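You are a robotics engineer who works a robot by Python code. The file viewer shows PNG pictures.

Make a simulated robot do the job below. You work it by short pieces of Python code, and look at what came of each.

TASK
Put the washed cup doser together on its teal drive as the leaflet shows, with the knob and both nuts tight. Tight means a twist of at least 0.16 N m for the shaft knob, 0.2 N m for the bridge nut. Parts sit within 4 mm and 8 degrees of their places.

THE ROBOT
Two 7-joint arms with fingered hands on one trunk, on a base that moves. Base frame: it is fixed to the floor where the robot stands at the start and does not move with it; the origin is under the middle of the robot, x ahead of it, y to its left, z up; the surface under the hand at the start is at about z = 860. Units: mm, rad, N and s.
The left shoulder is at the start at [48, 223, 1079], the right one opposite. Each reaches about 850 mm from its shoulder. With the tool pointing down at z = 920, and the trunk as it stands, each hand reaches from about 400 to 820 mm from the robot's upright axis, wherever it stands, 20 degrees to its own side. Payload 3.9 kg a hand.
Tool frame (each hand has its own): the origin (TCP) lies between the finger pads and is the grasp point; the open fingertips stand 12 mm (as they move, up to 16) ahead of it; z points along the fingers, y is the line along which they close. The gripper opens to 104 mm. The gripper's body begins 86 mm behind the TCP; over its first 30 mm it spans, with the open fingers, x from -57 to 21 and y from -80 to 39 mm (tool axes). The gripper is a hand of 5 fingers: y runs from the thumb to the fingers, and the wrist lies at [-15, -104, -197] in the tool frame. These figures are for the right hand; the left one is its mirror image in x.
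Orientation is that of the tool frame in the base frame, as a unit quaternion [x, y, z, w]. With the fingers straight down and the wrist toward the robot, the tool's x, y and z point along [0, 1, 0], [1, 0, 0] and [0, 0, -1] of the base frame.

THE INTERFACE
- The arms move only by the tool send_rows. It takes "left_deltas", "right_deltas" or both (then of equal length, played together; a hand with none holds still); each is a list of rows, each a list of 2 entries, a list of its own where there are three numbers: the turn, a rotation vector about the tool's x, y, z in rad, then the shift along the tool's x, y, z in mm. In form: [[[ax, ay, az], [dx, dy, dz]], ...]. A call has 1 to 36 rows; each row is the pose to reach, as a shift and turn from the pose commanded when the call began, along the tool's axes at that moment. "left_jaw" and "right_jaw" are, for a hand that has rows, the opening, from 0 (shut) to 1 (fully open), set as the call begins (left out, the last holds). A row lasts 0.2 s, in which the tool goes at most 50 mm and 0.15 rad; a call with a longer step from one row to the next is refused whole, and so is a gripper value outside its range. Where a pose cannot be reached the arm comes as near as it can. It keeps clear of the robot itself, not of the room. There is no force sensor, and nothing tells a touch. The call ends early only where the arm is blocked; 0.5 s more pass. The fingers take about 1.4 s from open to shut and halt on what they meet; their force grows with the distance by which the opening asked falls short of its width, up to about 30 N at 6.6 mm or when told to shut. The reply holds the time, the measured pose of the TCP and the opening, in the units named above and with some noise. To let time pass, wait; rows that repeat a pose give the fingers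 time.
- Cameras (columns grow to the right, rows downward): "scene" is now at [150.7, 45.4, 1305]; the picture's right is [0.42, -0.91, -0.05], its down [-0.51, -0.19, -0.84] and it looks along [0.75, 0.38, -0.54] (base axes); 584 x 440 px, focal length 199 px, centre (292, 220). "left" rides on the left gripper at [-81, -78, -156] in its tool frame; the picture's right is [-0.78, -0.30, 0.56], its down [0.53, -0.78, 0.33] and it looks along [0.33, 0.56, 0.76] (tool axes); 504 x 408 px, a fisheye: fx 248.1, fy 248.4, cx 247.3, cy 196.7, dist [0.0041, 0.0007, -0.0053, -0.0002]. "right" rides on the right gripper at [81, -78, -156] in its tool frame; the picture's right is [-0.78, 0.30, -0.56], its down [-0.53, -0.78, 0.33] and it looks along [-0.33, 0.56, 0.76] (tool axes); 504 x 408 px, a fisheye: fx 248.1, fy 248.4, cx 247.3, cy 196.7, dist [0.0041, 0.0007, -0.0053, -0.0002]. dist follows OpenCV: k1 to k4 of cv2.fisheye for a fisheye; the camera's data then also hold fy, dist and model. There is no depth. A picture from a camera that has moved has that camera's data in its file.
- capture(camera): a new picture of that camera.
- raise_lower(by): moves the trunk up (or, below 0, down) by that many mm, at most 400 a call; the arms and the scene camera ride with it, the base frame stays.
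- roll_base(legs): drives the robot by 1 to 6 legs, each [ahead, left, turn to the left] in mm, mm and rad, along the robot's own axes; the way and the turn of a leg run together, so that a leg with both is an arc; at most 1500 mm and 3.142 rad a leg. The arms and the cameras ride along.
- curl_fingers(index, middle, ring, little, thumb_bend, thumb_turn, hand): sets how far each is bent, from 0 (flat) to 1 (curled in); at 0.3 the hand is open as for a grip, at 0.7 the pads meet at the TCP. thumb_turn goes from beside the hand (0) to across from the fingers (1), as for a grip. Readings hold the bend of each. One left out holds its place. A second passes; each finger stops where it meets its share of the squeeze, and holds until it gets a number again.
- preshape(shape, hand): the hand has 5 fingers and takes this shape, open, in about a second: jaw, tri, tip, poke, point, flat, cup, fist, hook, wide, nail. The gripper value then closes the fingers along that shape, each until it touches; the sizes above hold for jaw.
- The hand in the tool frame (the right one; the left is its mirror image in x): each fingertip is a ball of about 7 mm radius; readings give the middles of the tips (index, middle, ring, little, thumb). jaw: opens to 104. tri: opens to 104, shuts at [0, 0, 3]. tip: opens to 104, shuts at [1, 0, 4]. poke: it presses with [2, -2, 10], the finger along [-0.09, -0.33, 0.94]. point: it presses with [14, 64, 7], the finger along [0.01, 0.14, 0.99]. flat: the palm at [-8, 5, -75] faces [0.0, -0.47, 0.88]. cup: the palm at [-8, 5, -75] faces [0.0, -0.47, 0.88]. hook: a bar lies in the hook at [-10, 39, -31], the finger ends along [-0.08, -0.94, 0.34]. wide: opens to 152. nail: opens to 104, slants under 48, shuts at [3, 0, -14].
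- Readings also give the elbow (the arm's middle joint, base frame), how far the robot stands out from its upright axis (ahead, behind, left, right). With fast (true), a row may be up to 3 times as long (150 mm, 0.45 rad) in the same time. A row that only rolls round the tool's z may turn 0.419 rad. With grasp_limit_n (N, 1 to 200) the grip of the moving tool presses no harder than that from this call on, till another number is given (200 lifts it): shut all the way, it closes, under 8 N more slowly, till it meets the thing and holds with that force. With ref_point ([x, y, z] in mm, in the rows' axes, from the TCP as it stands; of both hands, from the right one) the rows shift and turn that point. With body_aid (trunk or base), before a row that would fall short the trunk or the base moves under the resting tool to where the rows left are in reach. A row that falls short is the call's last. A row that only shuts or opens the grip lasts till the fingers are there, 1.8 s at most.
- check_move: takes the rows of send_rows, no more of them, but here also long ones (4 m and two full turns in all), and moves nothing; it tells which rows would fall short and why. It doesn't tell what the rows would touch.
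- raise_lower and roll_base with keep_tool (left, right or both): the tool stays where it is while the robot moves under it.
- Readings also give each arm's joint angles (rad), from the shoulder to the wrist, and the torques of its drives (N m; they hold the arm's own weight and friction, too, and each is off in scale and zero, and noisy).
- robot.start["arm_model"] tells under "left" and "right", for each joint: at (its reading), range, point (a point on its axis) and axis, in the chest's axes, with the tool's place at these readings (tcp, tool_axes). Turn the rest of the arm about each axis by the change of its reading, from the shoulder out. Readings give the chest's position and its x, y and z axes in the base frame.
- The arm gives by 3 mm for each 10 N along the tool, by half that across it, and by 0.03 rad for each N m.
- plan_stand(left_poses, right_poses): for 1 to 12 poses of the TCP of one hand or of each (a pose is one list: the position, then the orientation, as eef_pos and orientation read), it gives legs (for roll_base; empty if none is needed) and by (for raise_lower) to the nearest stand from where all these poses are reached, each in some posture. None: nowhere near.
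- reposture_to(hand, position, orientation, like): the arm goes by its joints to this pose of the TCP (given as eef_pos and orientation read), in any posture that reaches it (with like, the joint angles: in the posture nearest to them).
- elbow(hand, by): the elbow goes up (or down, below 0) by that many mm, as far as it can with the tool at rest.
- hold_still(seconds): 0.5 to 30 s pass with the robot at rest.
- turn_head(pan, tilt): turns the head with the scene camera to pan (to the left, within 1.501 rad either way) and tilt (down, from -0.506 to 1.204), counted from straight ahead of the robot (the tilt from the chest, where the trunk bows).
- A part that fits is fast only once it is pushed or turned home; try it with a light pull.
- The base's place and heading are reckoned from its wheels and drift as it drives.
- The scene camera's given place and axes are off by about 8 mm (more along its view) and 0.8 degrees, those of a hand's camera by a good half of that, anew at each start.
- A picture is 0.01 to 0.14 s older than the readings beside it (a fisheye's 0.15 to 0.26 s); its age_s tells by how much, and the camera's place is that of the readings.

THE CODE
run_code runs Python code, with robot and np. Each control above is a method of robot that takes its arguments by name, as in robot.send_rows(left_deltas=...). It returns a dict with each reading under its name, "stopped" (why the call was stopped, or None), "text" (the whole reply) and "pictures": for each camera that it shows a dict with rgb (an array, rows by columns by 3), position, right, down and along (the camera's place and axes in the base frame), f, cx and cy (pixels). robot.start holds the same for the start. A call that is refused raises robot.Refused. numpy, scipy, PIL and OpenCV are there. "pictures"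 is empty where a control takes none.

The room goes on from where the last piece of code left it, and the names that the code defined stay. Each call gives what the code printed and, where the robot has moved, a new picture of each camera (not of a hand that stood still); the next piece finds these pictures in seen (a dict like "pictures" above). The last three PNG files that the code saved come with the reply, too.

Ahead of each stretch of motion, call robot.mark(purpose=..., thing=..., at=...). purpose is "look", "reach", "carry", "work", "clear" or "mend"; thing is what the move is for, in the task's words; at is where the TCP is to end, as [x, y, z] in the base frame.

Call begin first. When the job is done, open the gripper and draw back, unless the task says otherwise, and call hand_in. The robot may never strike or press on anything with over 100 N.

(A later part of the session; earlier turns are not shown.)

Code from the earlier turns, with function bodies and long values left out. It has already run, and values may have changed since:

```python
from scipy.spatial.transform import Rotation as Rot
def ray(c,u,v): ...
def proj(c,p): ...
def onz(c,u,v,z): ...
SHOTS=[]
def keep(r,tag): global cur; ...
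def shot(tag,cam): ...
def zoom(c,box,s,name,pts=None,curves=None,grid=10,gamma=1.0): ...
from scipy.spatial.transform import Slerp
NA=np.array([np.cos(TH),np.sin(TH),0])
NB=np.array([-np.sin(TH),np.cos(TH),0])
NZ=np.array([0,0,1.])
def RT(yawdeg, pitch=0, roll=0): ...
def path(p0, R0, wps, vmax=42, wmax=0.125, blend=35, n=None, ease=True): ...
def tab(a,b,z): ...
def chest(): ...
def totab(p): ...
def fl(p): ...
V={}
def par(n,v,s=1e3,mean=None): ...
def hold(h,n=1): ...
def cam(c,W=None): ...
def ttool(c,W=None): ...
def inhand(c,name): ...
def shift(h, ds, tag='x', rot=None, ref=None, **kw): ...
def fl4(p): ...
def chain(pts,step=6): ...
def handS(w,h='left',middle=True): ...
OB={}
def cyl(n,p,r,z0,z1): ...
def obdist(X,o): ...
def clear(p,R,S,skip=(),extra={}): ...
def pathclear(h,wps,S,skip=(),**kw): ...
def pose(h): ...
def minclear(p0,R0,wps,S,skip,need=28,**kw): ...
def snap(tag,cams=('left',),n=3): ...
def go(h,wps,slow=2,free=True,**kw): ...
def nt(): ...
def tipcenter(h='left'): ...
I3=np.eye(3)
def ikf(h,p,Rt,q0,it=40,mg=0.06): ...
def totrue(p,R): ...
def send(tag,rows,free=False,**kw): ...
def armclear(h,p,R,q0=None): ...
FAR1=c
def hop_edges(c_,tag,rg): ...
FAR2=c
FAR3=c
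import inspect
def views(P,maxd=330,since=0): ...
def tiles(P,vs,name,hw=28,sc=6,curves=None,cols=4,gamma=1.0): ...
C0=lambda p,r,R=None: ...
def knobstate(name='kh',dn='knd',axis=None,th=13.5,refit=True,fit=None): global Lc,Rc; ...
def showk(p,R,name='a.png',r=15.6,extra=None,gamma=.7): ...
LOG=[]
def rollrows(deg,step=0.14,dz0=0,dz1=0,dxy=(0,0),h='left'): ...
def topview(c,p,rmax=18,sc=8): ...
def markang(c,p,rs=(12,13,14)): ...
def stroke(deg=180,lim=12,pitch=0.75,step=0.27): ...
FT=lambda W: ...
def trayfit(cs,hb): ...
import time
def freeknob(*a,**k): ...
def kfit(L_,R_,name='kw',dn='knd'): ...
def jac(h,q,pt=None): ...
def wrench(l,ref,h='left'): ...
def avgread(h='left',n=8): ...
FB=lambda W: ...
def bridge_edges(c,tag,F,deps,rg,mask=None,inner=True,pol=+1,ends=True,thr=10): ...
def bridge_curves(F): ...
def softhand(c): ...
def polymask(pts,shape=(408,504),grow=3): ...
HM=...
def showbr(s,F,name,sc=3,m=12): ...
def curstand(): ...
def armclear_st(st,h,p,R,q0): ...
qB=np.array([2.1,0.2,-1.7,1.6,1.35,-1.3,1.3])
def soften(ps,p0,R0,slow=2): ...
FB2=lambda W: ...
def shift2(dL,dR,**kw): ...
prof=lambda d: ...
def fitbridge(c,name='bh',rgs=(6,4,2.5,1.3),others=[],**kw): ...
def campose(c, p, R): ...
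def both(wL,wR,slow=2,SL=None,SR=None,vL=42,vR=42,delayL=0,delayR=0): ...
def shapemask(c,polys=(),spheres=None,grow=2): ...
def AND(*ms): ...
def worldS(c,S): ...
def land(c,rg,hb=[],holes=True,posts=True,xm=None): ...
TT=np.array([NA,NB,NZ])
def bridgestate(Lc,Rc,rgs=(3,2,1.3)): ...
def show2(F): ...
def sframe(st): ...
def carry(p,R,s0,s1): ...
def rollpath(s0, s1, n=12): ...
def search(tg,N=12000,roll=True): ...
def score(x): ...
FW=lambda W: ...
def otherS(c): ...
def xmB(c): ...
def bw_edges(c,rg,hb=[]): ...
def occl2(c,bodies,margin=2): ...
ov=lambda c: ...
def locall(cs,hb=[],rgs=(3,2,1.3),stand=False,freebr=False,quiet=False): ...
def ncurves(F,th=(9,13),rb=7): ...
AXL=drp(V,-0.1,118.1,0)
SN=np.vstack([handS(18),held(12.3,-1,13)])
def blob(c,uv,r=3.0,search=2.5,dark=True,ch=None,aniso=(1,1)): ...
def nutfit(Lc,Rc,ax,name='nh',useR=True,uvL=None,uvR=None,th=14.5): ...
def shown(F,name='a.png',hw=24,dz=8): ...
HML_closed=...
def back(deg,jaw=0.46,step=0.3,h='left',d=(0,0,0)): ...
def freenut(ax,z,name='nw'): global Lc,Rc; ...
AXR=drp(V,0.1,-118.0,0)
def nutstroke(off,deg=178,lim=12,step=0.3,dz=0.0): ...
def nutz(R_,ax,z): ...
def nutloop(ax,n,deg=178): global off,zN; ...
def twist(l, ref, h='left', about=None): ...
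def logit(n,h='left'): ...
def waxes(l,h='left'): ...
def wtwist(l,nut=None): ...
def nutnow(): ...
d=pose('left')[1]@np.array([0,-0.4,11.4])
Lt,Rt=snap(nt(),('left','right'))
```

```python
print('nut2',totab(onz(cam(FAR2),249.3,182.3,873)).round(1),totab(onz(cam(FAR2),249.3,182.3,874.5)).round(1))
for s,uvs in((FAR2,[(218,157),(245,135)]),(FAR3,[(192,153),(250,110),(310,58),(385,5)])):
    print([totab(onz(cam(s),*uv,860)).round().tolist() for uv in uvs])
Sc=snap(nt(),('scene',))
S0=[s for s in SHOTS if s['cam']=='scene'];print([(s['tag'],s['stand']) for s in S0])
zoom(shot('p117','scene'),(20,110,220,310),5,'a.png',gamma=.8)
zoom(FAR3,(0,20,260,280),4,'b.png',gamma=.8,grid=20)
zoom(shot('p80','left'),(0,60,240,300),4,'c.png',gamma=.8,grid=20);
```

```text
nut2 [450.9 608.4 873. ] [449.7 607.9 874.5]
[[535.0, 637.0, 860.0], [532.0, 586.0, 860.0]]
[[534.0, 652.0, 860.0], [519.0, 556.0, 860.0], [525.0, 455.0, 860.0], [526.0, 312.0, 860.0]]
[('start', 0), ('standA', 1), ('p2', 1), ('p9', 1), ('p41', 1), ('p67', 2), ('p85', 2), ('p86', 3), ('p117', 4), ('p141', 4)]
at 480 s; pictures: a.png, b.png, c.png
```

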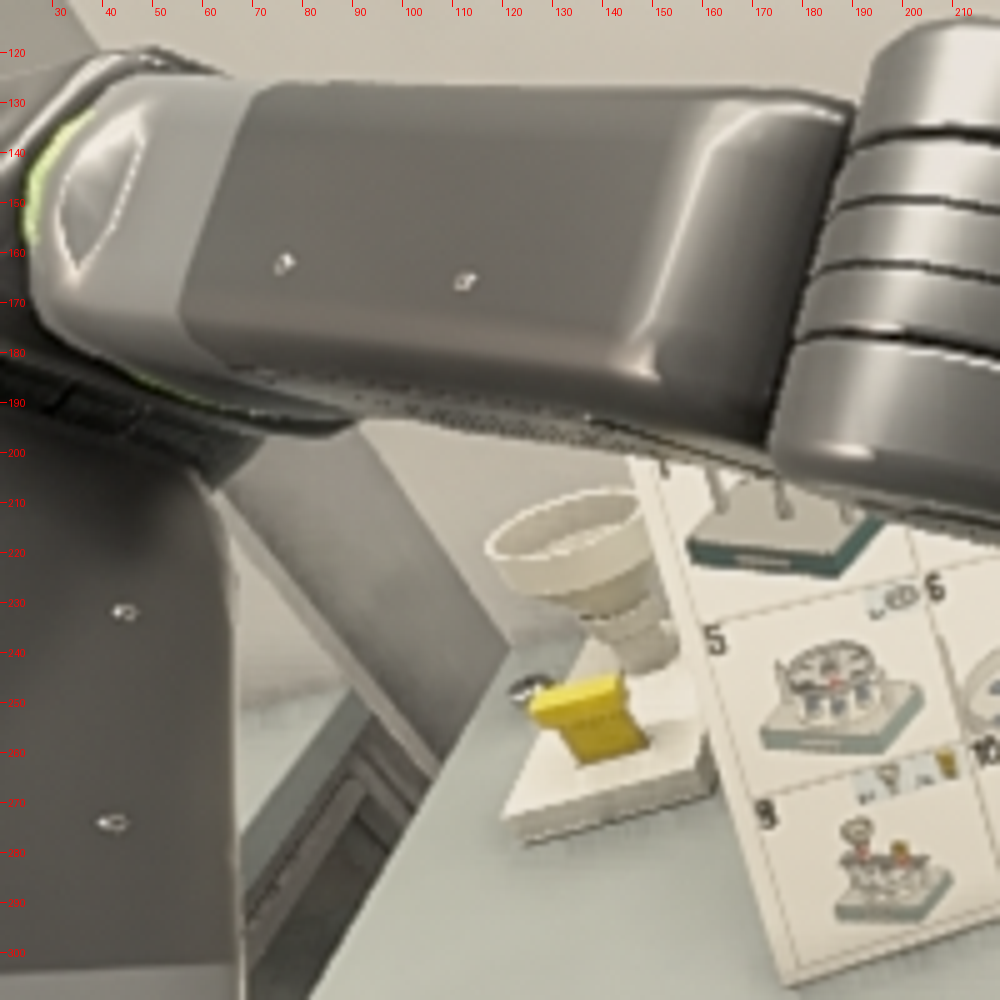

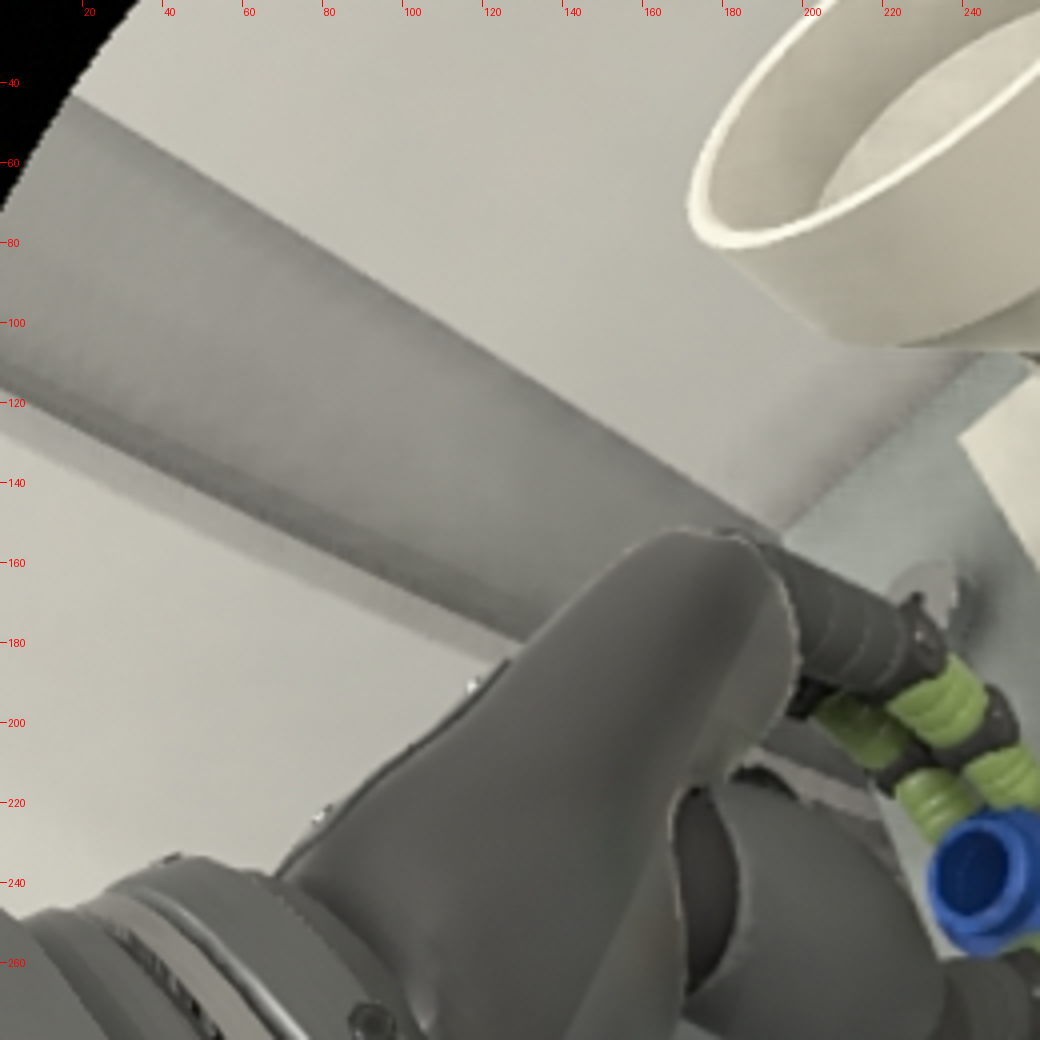

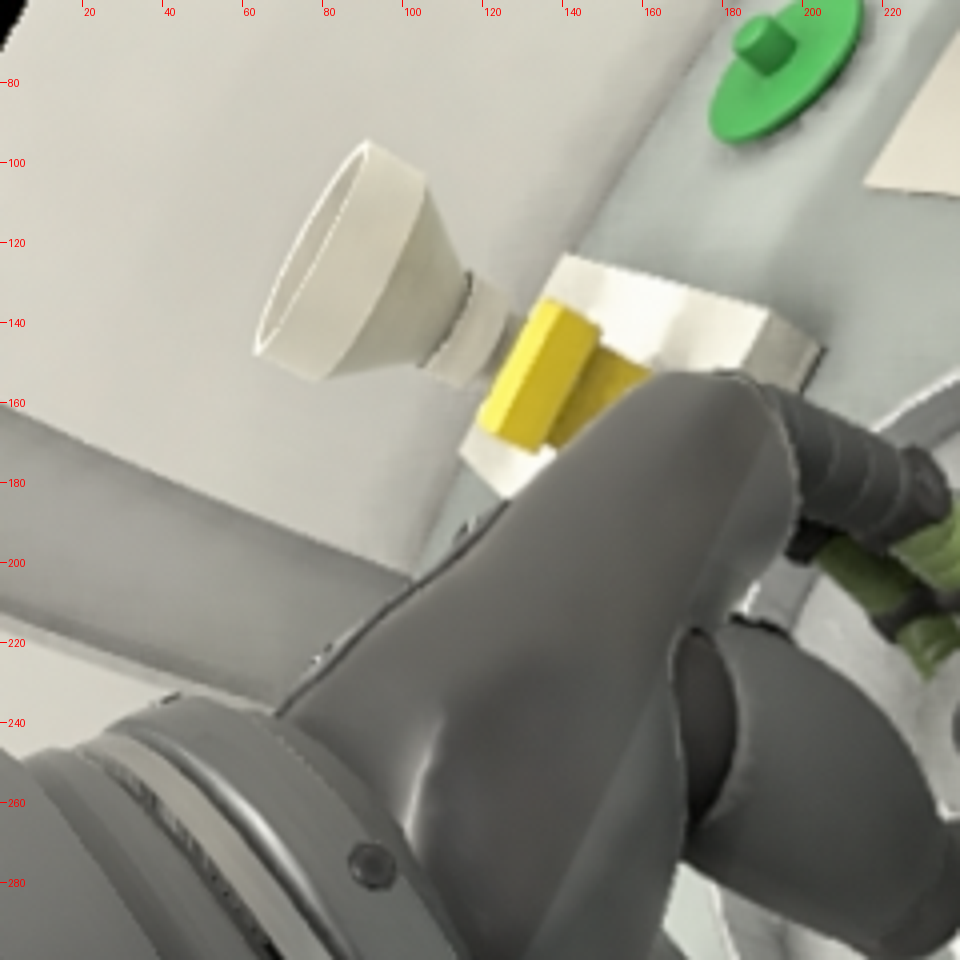

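```python
def vert(obs):
    A=[];b=[]
    for s,u,v in obs:
        cc=cam(s);d=ray(cc,u,v)[:2];d/=np.linalg.norm(d);n=np.array([-d[1],d[0]]);A.append(n);b.append(n@cc['position'][:2])
    x=np.linalg.lstsq(np.array(A),np.array(b),rcond=None)[0];return totab([*x,0])[:2].round(),(np.array(A)@x-b).round(1)
P80=shot('p80','left');S117=shot('p117','scene')
print('right edge',vert([(FAR3,100,96),(FAR3,40,58),(P80,50,185),(P80,10,166),(S117,108,218)]))
print('left edge',vert([(FAR3,60,147),(FAR3,10,122),(P80,20,219),(S117,80,226)]))
print('outer',vert([(FAR3,60,156),(FAR3,10,133),(P80,20,223),(S117,78,228)]))
N2=tab(450.3,608.1,873.5);OB.pop('nut2',None);qL=np.array(cur['left_joint angles'])
for y in(-45,-35,-25,-15,0):
    for pt,ro in((0,0),):
        R=RT(y,pt,ro);o=[]
        for n_ in('wall','hop','rack','yel'):
            S=handS(25);X=S[:,:3]@R.T+N2;o.append(round((obdist(X,OB[n_])-S[:,3]).min()))
        print(y,o,armclear('left',N2,R,qB))
```

```text
right edge (array([551., 659.]), array([-2.1, -1.1, -0.7,  1.8,  2.2]))
left edge (array([544., 743.]), array([-1. , -1.4, -1.2,  3.5]))
outer (array([526., 742.]), array([-0.7, -2.3, -2. ,  5. ]))
-45 [15, 13, -2, 92] ((np.float64(98.48410672190997), 'wall'), array([ 101.,  571., 1082.]), array([ 1.69,  1.23, -2.26,  0.05,  2.85, -1.32, -1.3 ]), np.float64(0.025))
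-35 [19, 17, 2, 83] ((np.float64(97.89116100773705), 'hop'), array([  80.,  606., 1090.]), array([ 2.05,  1.43, -2.18,  0.5 ,  2.34, -1.07, -0.95]), np.float64(0.0))
-25 [20, 20, 8, 77] ((np.float64(90.23310861395629), 'hop'), array([  61.,  631., 1083.]), array([ 2.17,  1.53, -2.13,  0.71,  2.  , -0.97, -0.6 ]), np.float64(0.0))
-15 [19, 22, 13, 76] ((np.float64(81.77683777936039), 'hop'), array([  50.,  643., 1076.]), array([ 2.2 ,  1.59, -2.09,  0.86,  1.74, -0.92, -0.27]), np.float64(0.0))
0 [20, 17, 20, 78] ((np.float64(68.16240712558711), 'hop'), array([  44.,  650., 1071.]), array([ 2.21,  1.62, -2.06,  0.99,  1.43, -0.93,  0.19]), np.float64(0.001))
at 480 s; pictures: none, as the robot has not moved
```

```python
Y2=-12;hov=N2+[0,0,34]
p0,R0=pose('left');Re=RT(Y2);sl=Slerp([0,1],Rot.from_matrix([R0,Re]))
def mk(pts,R0,Re,fr):
    sl=Slerp([0,1],Rot.from_matrix([R0,Re]));return [(p,sl(f).as_matrix()) for p,f in zip(pts,fr)]
w2=mk([p0+[0,0,45],tab(15,150,1085),tab(110,500,1070),tab(400,612,1040),N2+[-6*NA[0],-6*NA[1],125],hov],R0,Re,[0.03,.45,.85,1,1,1])
pathclear('left',w2,handS(27),skip=['nutR']);print(minclear(p0,R0,w2,handS(27),['nutR'],need=15))
ps=path(p0,R0,w2);print(len(ps));q=np.array(cur['left_joint angles']);o=[]
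for p,R in ps:
    a=armclear('left',p,R,q);q=a[2];o.append('%.0f%s'%(a[0][0],a[0][1][:4]))
print(o,q);rows=both(w2,[pose('right')],slow=2,SL=handS(27),SR=handS(43,'right'),vL=45)
```

```text
clear 12bridge 29 40 49 49 49 44 46 49 64 94 130 123 112 101 98 99 90 88 91 97 69 48 40 29 26 20 18 18
(np.float64(23.45079092164509), 'hop', 29)
29
['127leaf', '133leaf', '123leaf', '117leaf', '114leaf', '113leaf', '121leaf', '135leaf', '155leaf', '176leaf', '196leaf', '213leaf', '229leaf', '243leaf', '255leaf', '268leaf', '268leaf', '249leaf', '230leaf', '214leaf', '204leaf', '200leaf', '201leaf', '191wall', '158wall', '136wall', '130wall', '111hop', '102hop'] [ 1.99  1.59 -1.74  0.89  1.59 -1.02 -0.17]
apart [146, 148, 132, 119, 119, 127, 141, 163, 194, 229, 268, 308, 340, 369, 399, 425, 448, 474, 502, 532, 565, 599, 623, 632, 629, 626, 626, 626, 626] every row is in reach
at 480 s; pictures: scene
```

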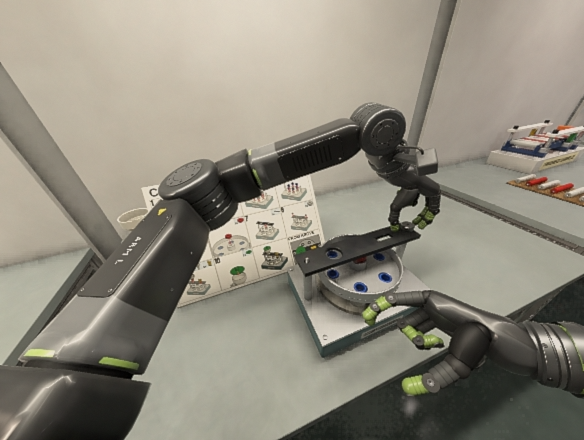

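```python
robot.mark(purpose='reach',thing='second bridge nut',at=fl(N2))
go('left',w2,slow=2,left_jaw=0.37);logit('h2')
time.sleep(.4);Lc=snap(nt());FAR4=Lc
cc=cam(Lc);u,v=proj(cc,N2);zoom(Lc,(u-35,v-35,u+35,v+35),12,'a.png',curves=[proj(cc,C0(N2,12.6)),proj(cc,C0(N2,3.1))],gamma=.7);
```

```text
left tab [450.5 607.2 908.1] yaw -12.2 err [ 0.2 -0.9  0.6] rot [-0.001 -0.003 -0.004] gap 35.5 t 487.3
h2 tau [5.37, 2.47, 8.34, 0.67, -0.05, 0.89, 0.06] q [1.51, 1.61, -1.25, 0.93, 1.59, -1.03, -0.14] allow [0.524, -1.745]
at 487 s; pictures: scene, left, a.png
```

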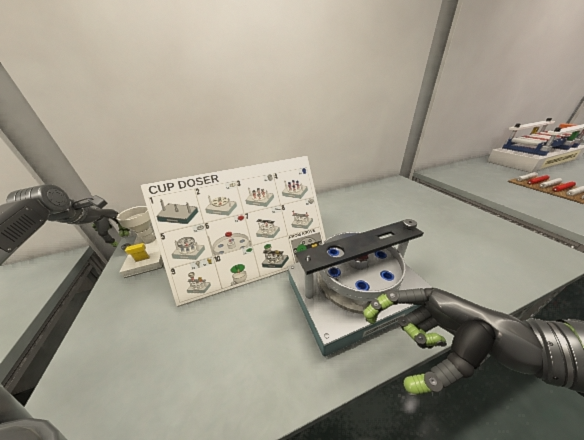

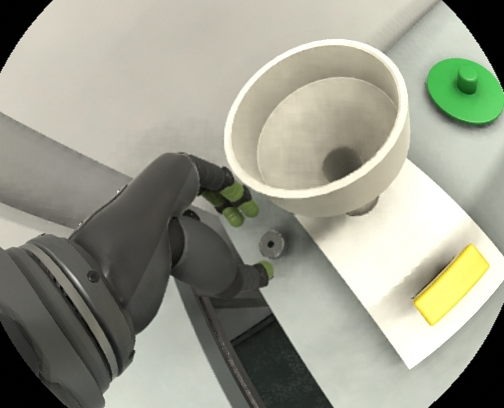

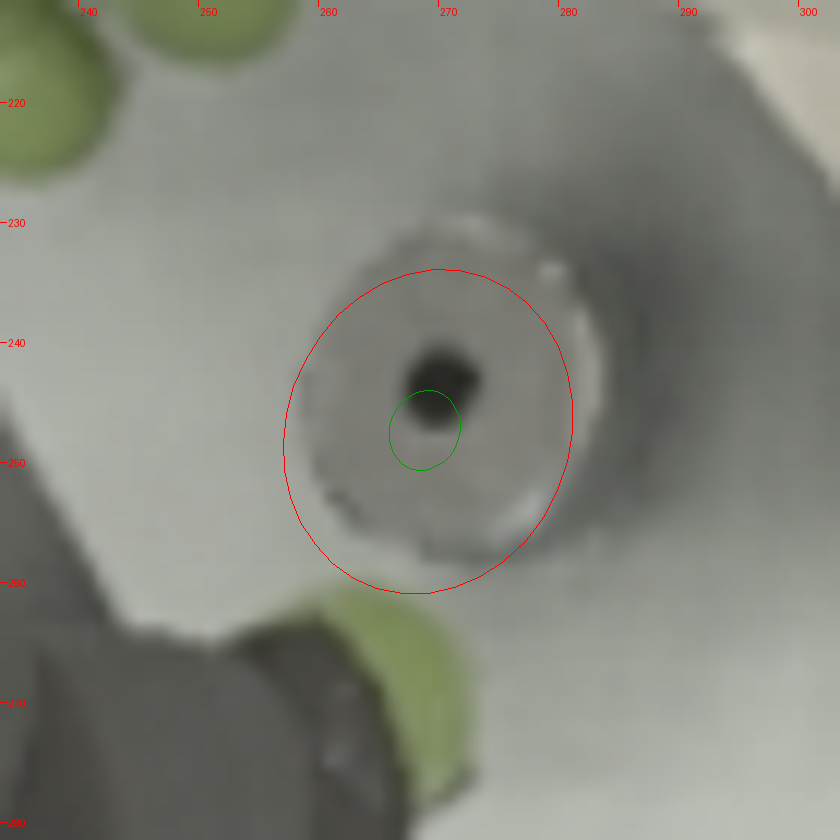

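```python
b_,s_=blob(Lc,(270.2,243.8),3.0);n2=onz(cc,*b_,873.3);print(b_,totab(n2).round(2),totab(ttool(Lc)[0]).round(2),totab(pose('left')[0]).round(2))
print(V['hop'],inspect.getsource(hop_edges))
pts=[(224,140),(232,100),(270,58),(330,39),(380,50),(406,85),(408,115),(385,160),(340,187),(290,198),(250,186)]
for z in(992,996,1000):
    X=np.array([totab(onz(cc,*p,z))[:2] for p in pts]);A=np.c_[2*X,np.ones(len(X))];s=np.linalg.lstsq(A,(X**2).sum(1),rcond=None)[0];print(z,s[:2].round(1),np.sqrt(s[2]+s[0]**2+s[1]**2).round(1))
S=handS(25);X=S[:,:3]@RT(Y2).T+n2
print([(n_,round((obdist(X,OB[n_])-S[:,3]).min())) for n_ in('wall','hop','rack')])
```

```text
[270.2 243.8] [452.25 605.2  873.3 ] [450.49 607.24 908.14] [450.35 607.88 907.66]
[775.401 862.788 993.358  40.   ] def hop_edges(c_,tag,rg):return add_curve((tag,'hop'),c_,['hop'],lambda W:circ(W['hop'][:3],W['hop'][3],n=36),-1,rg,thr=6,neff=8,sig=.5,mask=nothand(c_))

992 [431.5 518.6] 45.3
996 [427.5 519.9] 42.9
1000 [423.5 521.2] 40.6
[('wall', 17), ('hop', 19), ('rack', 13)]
at 487 s; pictures: none, as the robot has not moved
```

```python
d=n2-ttool(Lc)[0];d=d*[1,1,0]+0.3*NA-0.3*NB+NZ*(872.6-pose('left')[0][2])
shift('left',[d*[.7,.7,.28],d*[1,1,.6],d*[1,1,.87],d],free=True)
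time.sleep(.3);Lc=snap(nt());FAR5=Lc;cc=cam(Lc);b_,s_=blob(Lc,proj(cc,n2),3.2,4);p,R=ttool(Lc);nt_=R.T@(onz(cc,*b_,873.3)-p);print(b_,nt_)
if np.linalg.norm(nt_[:2]-[0,-.5])>2.2:
    shift('left',[R@np.r_[(nt_[:2]-[0,-.5])*.8,0]],free=True)
send('x',hold('left'),left_jaw=0.0,grasp_limit_n=14);print(cur['left_fingertips'],tipcenter())
time.sleep(.3);Lc=snap(nt());NG2=Lc;b_,s_=blob(Lc,(249,239),3.2,4);p,R=ttool(Lc);nt_=R.T@(onz(cam(Lc),*b_,873.3)-p);print(b_,s_,nt_)
zoom(Lc,(210,195,300,285),9,'a.png',gamma=.7);
```

```text
left tab [451.2 605.3 871.3] yaw -12.2 err [-1.2 -0.2 -1.3] rot [-0.002 -0.003 -0.002] gap 35.5 t 488.4
[248.331 239.497] [-0.775 -0.998 -2.001]
left tab [451.3 605.4 871.5] yaw -12.2 err [-0.8 -0.1 -0.8] rot [-0.001 -0.002 -0.001] gap 16.4 t 489.5
[[-9.2, 13.5, 5.6], [8.9, 17.9, 3.9], [25.1, -7.1, -56.8], [36.4, -7.9, -64.3], [-0.5, -16.6, 2.9]] (array([3.46 , 0.852]), np.float64(17.89529318199224))
[247.1 241. ] -14.7 [ 0.811 -1.476 -1.791]
at 490 s; pictures: scene, left, a.png
```

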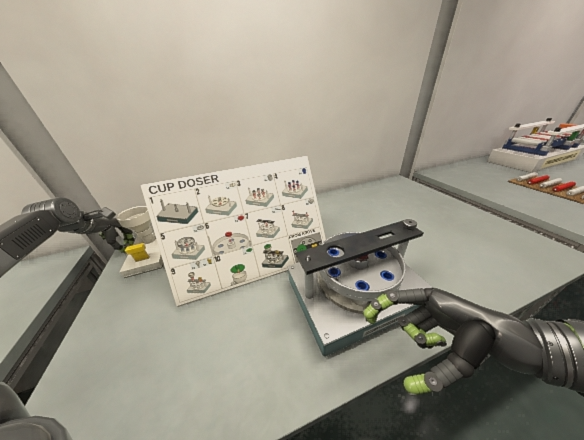

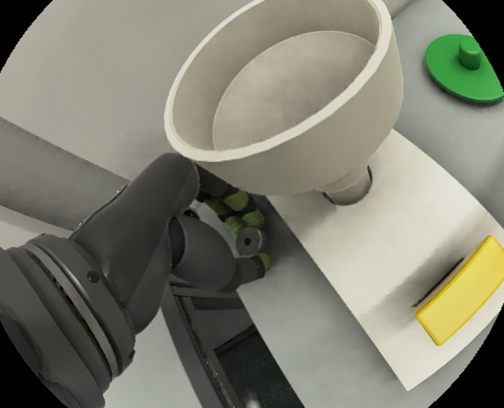

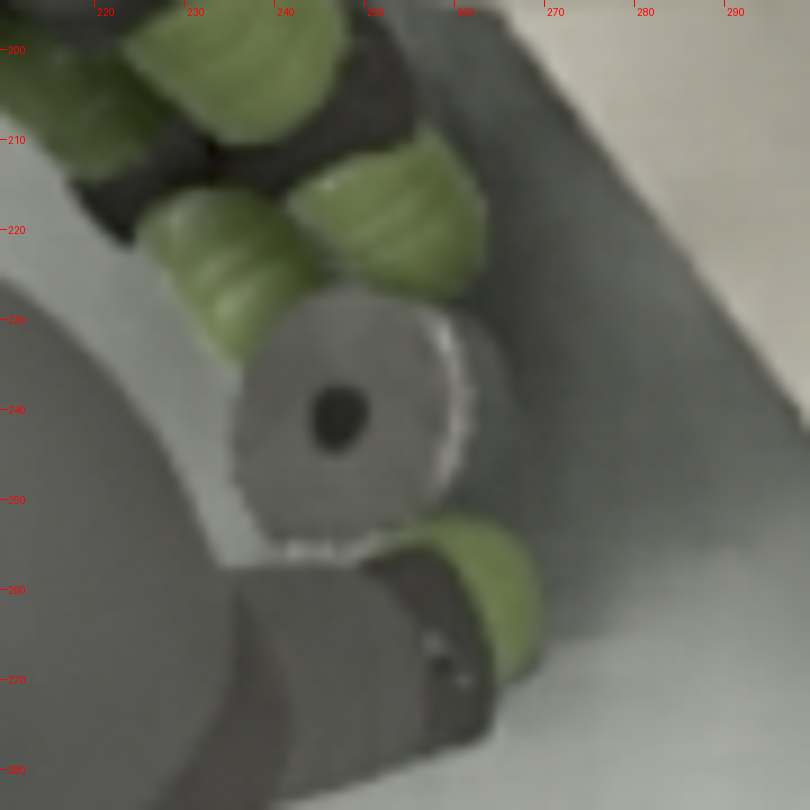

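```python
par('nh',[1.3,-1.0,-1.2,0,0,0],[1,1,1,.01,.01,1e-4])
PLt=AXL+NZ*127;q=np.array([2.14,0.6,-1.5,2.0,1.5,-1.3,1.0]);cp,cr=totrue(*chest())
Y_=worldS(shot('p140','right'),handS(43,'right'))
for ys in(range(-20,91,15),range(-20,-261,-20)):
    qq=q.copy()
    for y in ys:
        qq,e,pts=ikf('left',cr.T@(PLt-cp),cr.T@RT(y),qq,100,0.03);P_=(cr@pts.T).T+cp;S=np.array(chain([(*P_[1],60),(*P_[3],55),(*P_[5],45)],25));Sh=handS(27);X=np.vstack([S,np.c_[Sh[:,:3]@RT(y).T+PLt,Sh[:,3]]])
        dr=(np.linalg.norm(X[:,None,:3]-Y_[None,:,:3],axis=2)-X[:,3][:,None]-Y_[:,3][None]).min()
        print(y,qq.round(2),round(e,3),totab(P_[3]).round(),'%.0f %s'%clear(np.zeros(3),I3,S),'hand %.0f %s'%clear(PLt,RT(y),Sh,skip=['postL','postLs','bridge']),'right %.0f'%dr)
```

```text
-20 [ 2.33  0.67 -1.61  2.22  1.56 -1.79  1.9 ] 0.0 [ 100.  402. 1231.] 148 leaflet hand 50 rim5 right 95
-5 [ 2.35  0.58 -1.65  2.15  1.64 -1.9   2.15] 0.0 [  90.  377. 1243.] 163 leaflet hand 52 rim5 right 89
10 [ 2.36  0.5  -1.69  2.07  1.74 -1.98  2.38] 0.0 [  79.  355. 1252.] 177 leaflet hand 55 rim5 right 85
25 [ 2.43  0.43 -1.81  1.97  1.88 -1.97  2.58] 0.0 [  60.  342. 1274.] 178 postLs hand 53 rim7 right 84
40 [ 2.47  0.36 -1.91  1.87  2.02 -1.98  2.77] 0.002 [  46.  330. 1285.] 178 postLs hand 51 rim7 right 86
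55 [ 2.5   0.31 -2.    1.77  2.16 -1.97  2.93] 0.0 [  34.  320. 1294.] 176 bridge hand 50 rim7 right 91
70 [ 2.65  0.19 -2.27  1.68  2.4  -1.85  2.97] 0.0 [ -13.  312. 1329.] 173 bridge hand 50 rim6 right 98
85 [ 2.75  0.04 -2.52  1.6   2.67 -1.77  2.97] 0.0 [ -59.  296. 1349.] 171 bridge hand 50 rim6 right 107
-20 [ 2.33  0.67 -1.61  2.22  1.56 -1.79  1.9 ] 0.0 [ 100.  402. 1231.] 148 leaflet hand 50 rim5 right 95
-40 [ 2.29  0.8  -1.55  2.28  1.51 -1.63  1.53] 0.0 [ 111.  437. 1207.] 127 leaflet hand 49 rim5 right 106
-60 [ 2.22  0.92 -1.5   2.28  1.54 -1.44  1.13] 0.0 [ 118.  469. 1181.] 116 leaflet hand 49 rim6 right 115
-80 [ 2.15  1.   -1.45  2.22  1.67 -1.29  0.68] 0.0 [ 121.  488. 1159.] 111 leaflet hand 48 rim5 right 107
-100 [ 2.07  1.02 -1.41  2.13  1.86 -1.23  0.22] 0.0 [ 125.  492. 1144.] 104 leaflet hand 48 rim6 right 98
-120 [ 1.99  0.99 -1.36  2.01  2.06 -1.27 -0.23] 0.0 [ 129.  478. 1133.] 90 leaflet hand 48 rim6 right 91
-140 [ 1.93  0.92 -1.32  1.87  2.22 -1.4  -0.61] 0.0 [ 134.  452. 1127.] 73 leaflet hand 48 rim7 right 88
-160 [ 1.89  0.82 -1.3   1.74  2.32 -1.58 -0.93] 0.001 [ 136.  419. 1123.] 64 leaflet hand 49 rim7 right 85
-180 [ 1.87  0.71 -1.28  1.63  2.38 -1.77 -1.2 ] 0.0 [ 134.  382. 1122.] 65 leaflet hand 52 rim7 right 85
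-200 [ 1.86  0.6  -1.27  1.54  2.39 -1.97 -1.45] 0.0 [ 128.  347. 1122.] 71 leaflet hand 54 rim5 right 90
-220 [ 2.13  0.52 -1.69  1.5   2.54 -1.98 -1.92] 0.0 [ 106.  337. 1193.] 124 leaflet hand 51 rim5 right 97
-240 [ 2.36  0.39 -2.02  1.5   2.6  -1.98 -2.4 ] 0.0 [  67.  322. 1255.] 169 postLs hand 50 rim5 right 100
-260 [ 2.47  0.29 -2.13  1.54  2.53 -1.98 -2.78] 0.0 [  37.  310. 1285.] 171 bridge hand 50 rim6 right 106
at 490 s; pictures: none, as the robot has not moved
```

```python
YS=-22;Rh=RT(YS);ph=AXL+NZ*(116.3+14.5+9)-Rh@V['nh'][:3]
p0,R0=pose('left')
w2=mk([p0+[0,0,60],p0-8*NA+[0,0,135],tab(395,612,1045),tab(120,490,1072),ph+35*NB+10*NA+[0,0,27],ph+[0,0,12],ph],R0,Rh,[0,0,0,.4,1,1,1])
pathclear('left',w2,SN);print(minclear(p0,R0,w2,SN,['postLs'],need=15))
robot.mark(purpose='carry',thing='second bridge nut',at=fl(AXL+NZ*126))
go('left',w2,slow=2);logit('hn');print(cur['left_elbow'],totab(totrue(np.array(cur['left_elbow']),I3)[0]).round())
HM['left']=HML_closed
time.sleep(.4);Lc,Rc=snap(nt(),('left','right'));print(cur['left_fingertips'],tipcenter())
Fn=nutfit(Lc,Rc,AXL);shown(Fn,dz=11)
```

```text
clear 12rack 20 23 24 26 40 52 68 94 96 85 85 91 96 97 107 118 129 117 82 55 31 14postLs 3postLs
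(np.float64(24.440199594402557), 'hop', 24)
left tab [   2.1  115.9 1051.5] yaw -21.9 err [ 1.7 -0.8 -0.5] rot [0.002 0.003 0.001] gap 16.3 t 496.3
hn tau [10.24, 0.91, 6.33, -4.29, -0.79, 0.0, 0.02] q [-0.45, 2.53, 1.16, 2.2, 1.71, -1.48, 1.82] allow [3.142, -0.175]
[443.6, 664.1, 1305.3] [  50.  433. 1305.]
[[-8.0, 12.6, 4.0], [8.5, 17.1, 4.3], [24.6, -3.9, -65.5], [37.2, -5.4, -71.2], [-0.1, -16.4, 4.0]] (array([4.205, 0.349]), np.float64(17.293135212088245))
hole L [244.4 239.6] [-2.5 -1.3] -18.3 R [220.8  96. ] [-0.5 -1.6] -28.3
nh [ 2.16  0.33 -2.69] res [array([0.5, 0.1]), array([-0.1,  0.3])] top [  0.74   0.43 140.22] bottom [  0.73   0.46 125.72] true-cmd [-1.2  0.3 -1. ]
at 496 s; pictures: scene, left, a.png
```

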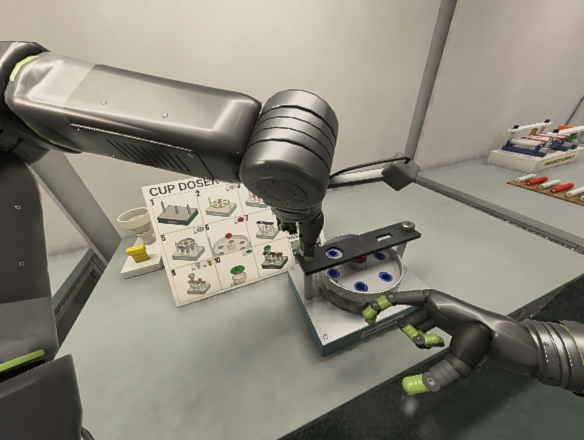

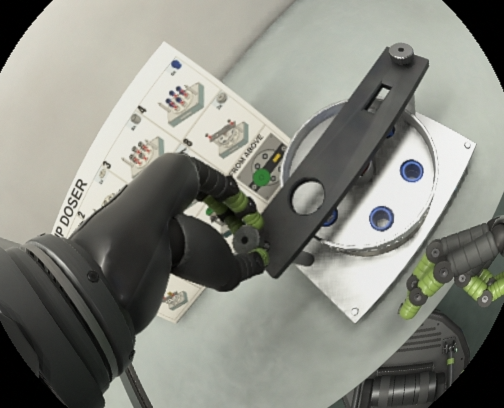

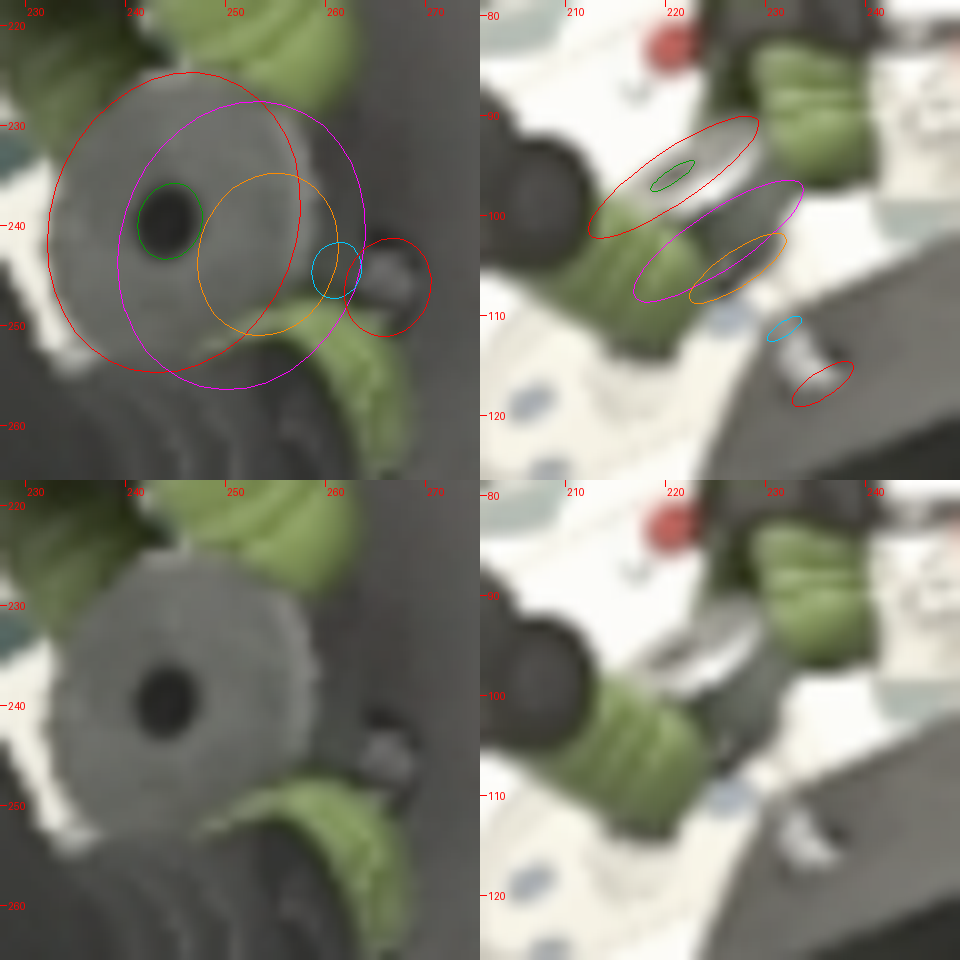

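```python
d=-0.6*NA-0.3*NB-7.3*NZ
shift('left',[d*[.8,.8,.5],d*[1,1,.9],d],free=True);logit('n')
time.sleep(.4);Lc,Rc=snap(nt(),('left','right'));Fn=nutfit(Lc,Rc,AXL);shown(Fn,dz=10)
```

```text
left tab [   1.   116.2 1045.2] yaw -22.0 err [0.7 0.  0.6] rot [0.003 0.003 0.   ] gap 16.5 t 497.4
n tau [9.61, 0.56, 6.03, -4.32, -0.87, -0.05, 0.01] q [-0.46, 2.53, 1.15, 2.21, 1.7, -1.47, 1.84] allow [3.142, -0.175]
hole L [243.1 239.7] [-1.4  0.1] -18.3 R [223.  100.7] [-0.4  0. ] -26.5
nh [ 3.22  0.76 -2.87] res [array([0.3, 0.1]), array([-0.1, -0.3])] top [  0.1    1.16 134.09] bottom [  0.08   1.19 119.59] true-cmd [-2.3  0.5 -0.1]
at 497 s; pictures: scene, left, a.png
```

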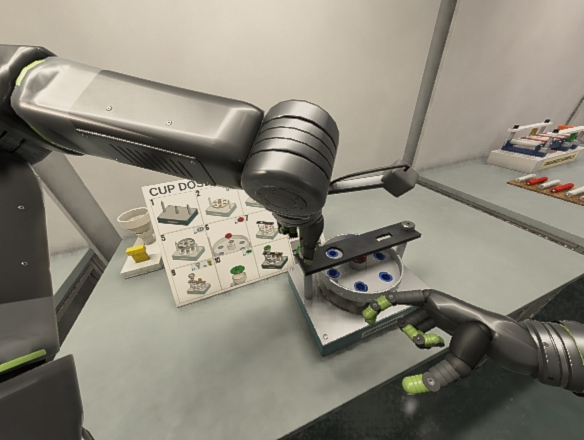

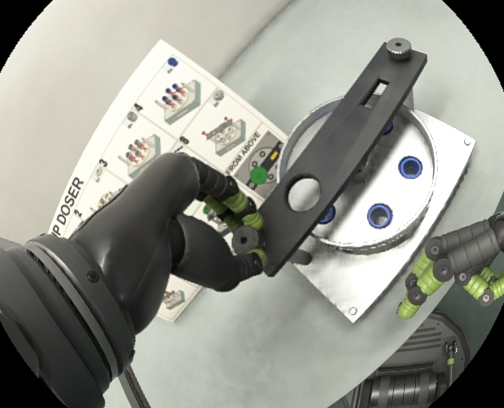

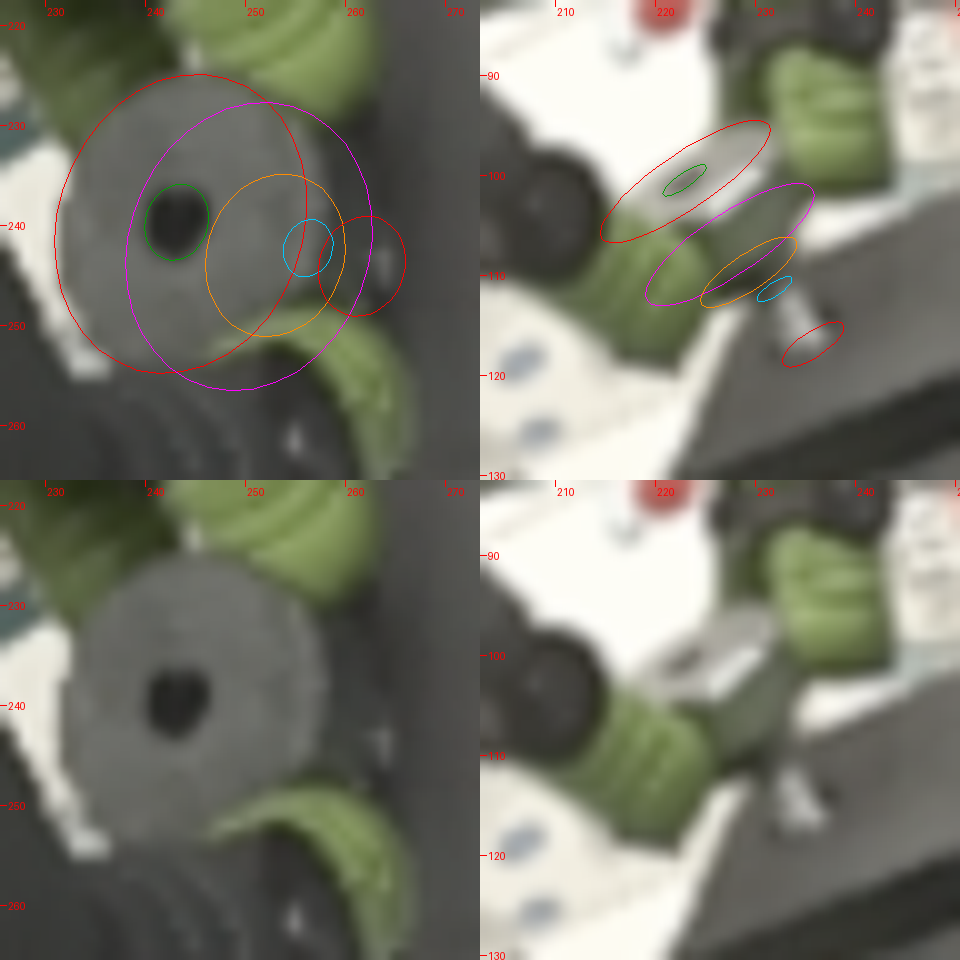

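```python
d=-0.2*NA-1.5*NB-2.2*NZ
shift('left',[d*[1,1,.6],d],grasp_limit_n=8);logit('n')
Lc,Rc=snap(nt(),('left','right'));Fn=nutfit(Lc,Rc,AXL);shown(Fn,dz=10);print(cur['left_fingertips'])
```

```text
left tab [   0.6  115.2 1042.9] yaw -22.0 err [0.3 0.5 0.4] rot [0.001 0.002 0.001] gap 15.6 t 498.2
n tau [9.96, 0.45, 6.52, -4.05, -0.84, -0.08, 0.03] q [-0.46, 2.53, 1.15, 2.22, 1.69, -1.46, 1.84] allow [3.142, -0.175]
hole L [244.1 239.7] [0.9 0. ] -14.8 R [224.9 101.5] [0.1 0.3] -26.6
nh [ 2.66  0.46 -2.61] res [array([-0.2,  0.2]), array([ 0.4, -0.2])] top [  0.71  -0.11 131.6 ] bottom [  0.69  -0.08 117.1 ] true-cmd [-1.   1.2 -0.2]
[[-9.8, 13.4, 4.3], [7.8, 18.2, 4.2], [24.6, -3.9, -65.5], [37.2, -5.4, -71.2], [0.4, -16.5, 3.1]]
at 498 s; pictures: scene, a.png
```

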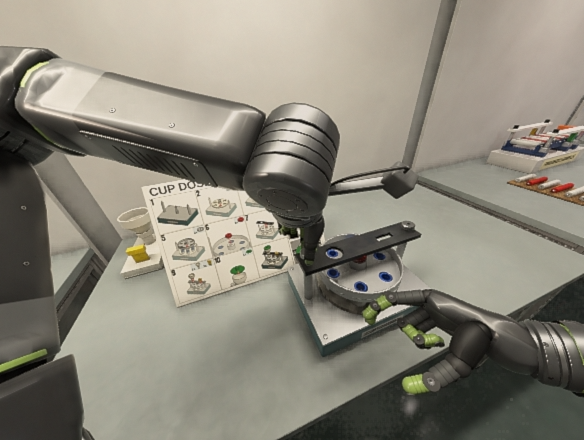

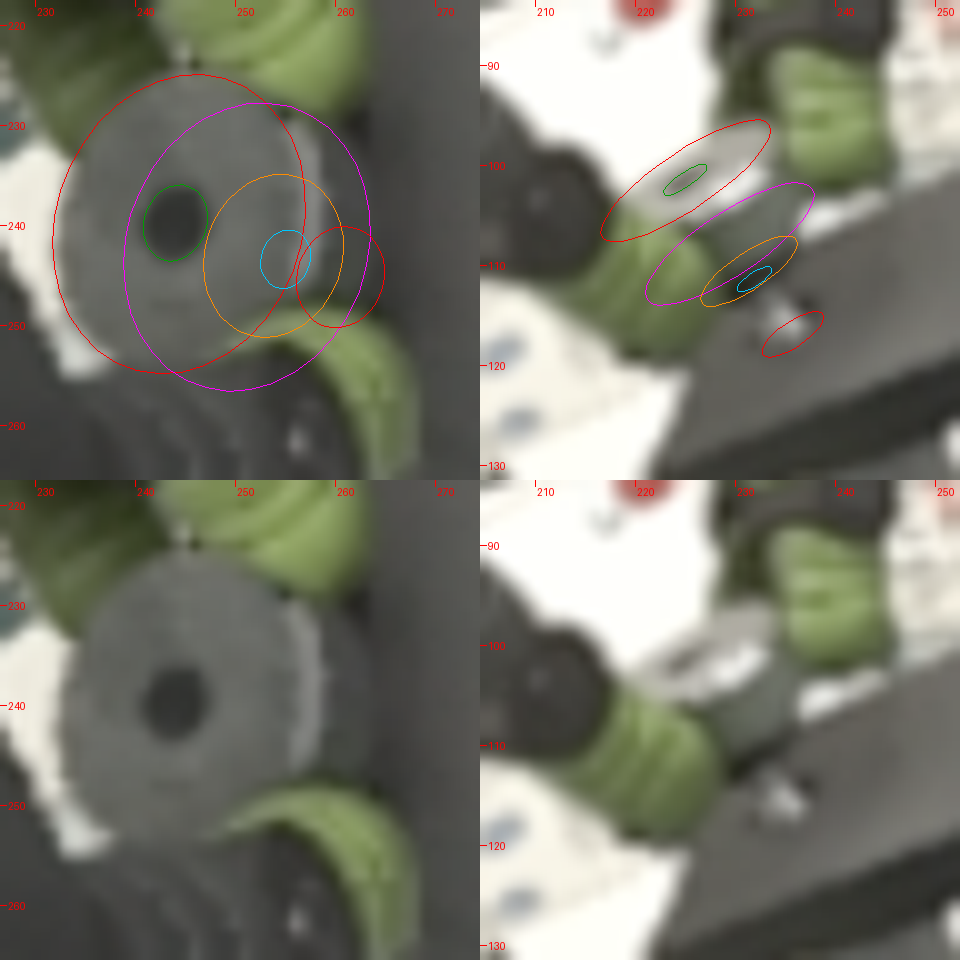

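```python
d=-0.5*NA+0.0*NB-6.0*NZ
shift('left',[d*[1,1,.3],d*[1,1,.65],d]);logit('n')
print(wrench(LOG[-1],LOG[-2]['tau']))
Lc,Rc=snap(nt(),('left','right'));Fn=nutfit(Lc,Rc,AXL);shown(Fn,dz=8);print(cur['left_fingertips'])
rows=rollrows(172,0.14,dz1=0.5);ref=fl4(np.r_[V['nh'][:2],0]);print(robot.check_move(**rows,ref_point=ref)['text'][:400])
```

```text
left tab [   0.3  114.3 1038.1] yaw -21.9 err [ 0.5 -0.4  1.6] rot [-0.     0.     0.002] gap 16.3 t 499.3
n tau [8.53, 0.63, 4.81, -3.29, -0.45, -0.15, 0.0] q [-0.51, 2.52, 1.18, 2.22, 1.66, -1.49, 1.86] allow [3.142, -0.175]
(array([ 1.2,  0. , -5. ]), array([0.015, 0.038, 0.024]), np.float64(0.078), array([ 0.8,  0.1, -0.8, -0.3,  0.1,  0.1, -0. ]))
hole L [243.8 239.7] [-0.2 -0.1] -15.0 R [226.5 104.2] [-0.2 -0.2] -24.2
nh [ 2.66  0.49 -2.88] res [array([-0. ,  0.1]), array([0.2, 0. ])] top [ -0.16  -0.4  127.31] bottom [ -0.15  -0.4  112.81] true-cmd [-1.3  0.9  1.3]
[[-7.8, 12.6, 3.7], [7.8, 16.4, 2.4], [24.6, -3.9, -65.5], [37.2, -5.4, -71.2], [0.4, -16.5, 3.1]]
every row is in reach
left fingertips at the last pose, as now bent (base frame): [[482.0, 359.0, 1032.0], [479.0, 342.0, 1033.0], [501.0, 327.0, 1102.0], [502.0, 315.0, 1107.0], [512.0, 352.0, 1033.0]]
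at 499 s; pictures: scene, left, a.png
```

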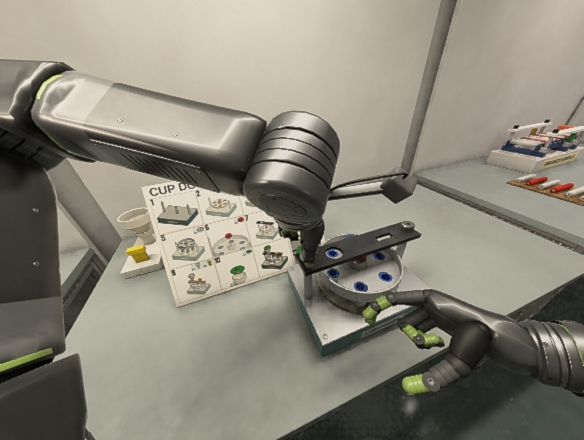

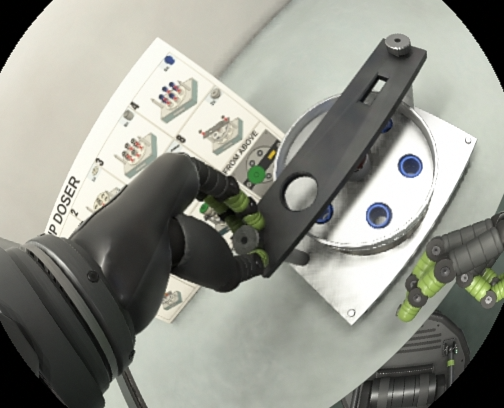

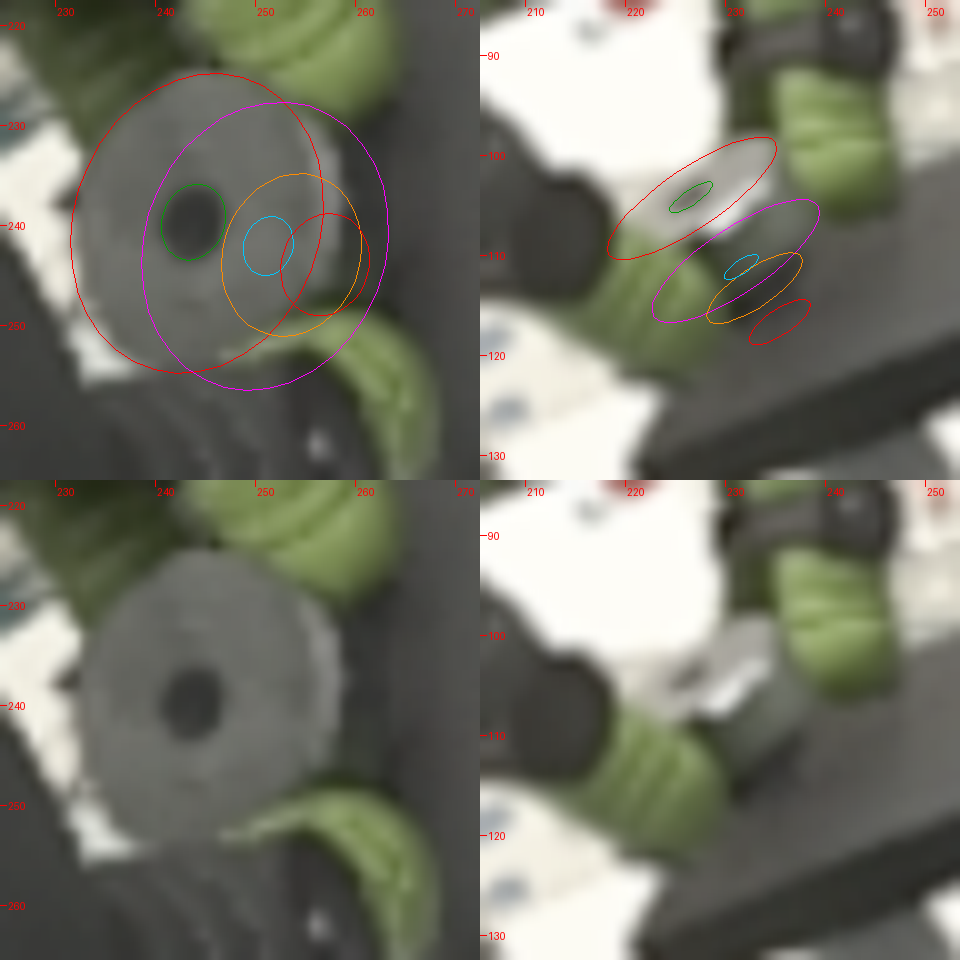

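```python
q=np.array(cur['left_joint angles']);o=[]
for y in range(-22,-200,-12):
    a=armclear('left',pose('left')[0],RT(y),q);q=a[2];o.append((y,round(a[0][0]),a[1].tolist()))
print(o[::2],q);assert min(x[1] for x in o)>55
robot.mark(purpose='work',thing='second bridge nut',at=fl(pose('left')[0]))
r=send('x',rows,ref_point=ref,grasp_limit_n=10);logit('ms1');print(cur['left_fingertips'],totab(totrue(np.array(cur['left_elbow']),I3)[0]).round())
time.sleep(.4);Lc,Rc=snap(nt(),('left','right'));Fn=inhand(Lc,'nh');locall([Lc,Rc],hb=[(Fn(V)[0],13.5,14)]);print((TT@(Fn(V)[0]-AXL)).round(2));shown(Fn)
```

```text
[(-22, 180, [56.0, 425.0, 1295.0]), (-46, 181, [79.0, 467.0, 1260.0]), (-70, 166, [94.0, 498.0, 1224.0]), (-94, 149, [103.0, 507.0, 1197.0]), (-118, 127, [113.0, 494.0, 1181.0]), (-142, 108, [121.0, 463.0, 1173.0]), (-166, 95, [126.0, 421.0, 1168.0]), (-190, 96, [123.0, 377.0, 1167.0])] [-1.1   2.47  1.58  1.58  2.5  -1.75 -1.47]
left tab [   4.1  121.2 1036.7] yaw -193.9 err [1.7 1.7 0.7] rot [-0.004  0.009  0.001] gap 15.6 t 504.3
ms1 tau [13.41, 1.67, 8.07, -1.68, 0.53, 0.95, -0.09] q [-0.97, 2.48, 1.4, 1.57, 2.59, -1.74, -1.61] allow [0.175, -3.316]
[[-7.8, 12.6, 3.7], [7.9, 18.2, 4.3], [24.6, -3.9, -65.5], [37.2, -5.4, -71.2], [0.4, -16.5, 3.1]] [ 116.  384. 1197.]
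p149 left e [ 0.    -0.003  0.001 -1.254 -1.189  0.813] sd [0.18 0.16 0.26] n 158 rms 0.60 true-cmd [-1.6  1.1  1.3]
p149 right e [-0.002  0.     0.001 -1.748 -1.278 -0.026] sd [0.19 0.3  0.24] n 230 rms 0.63 true-cmd [-0.1  0.2  0.8]
[ -0.36  -0.2  126.8 ]
at 504 s; pictures: scene, left, a.png
```

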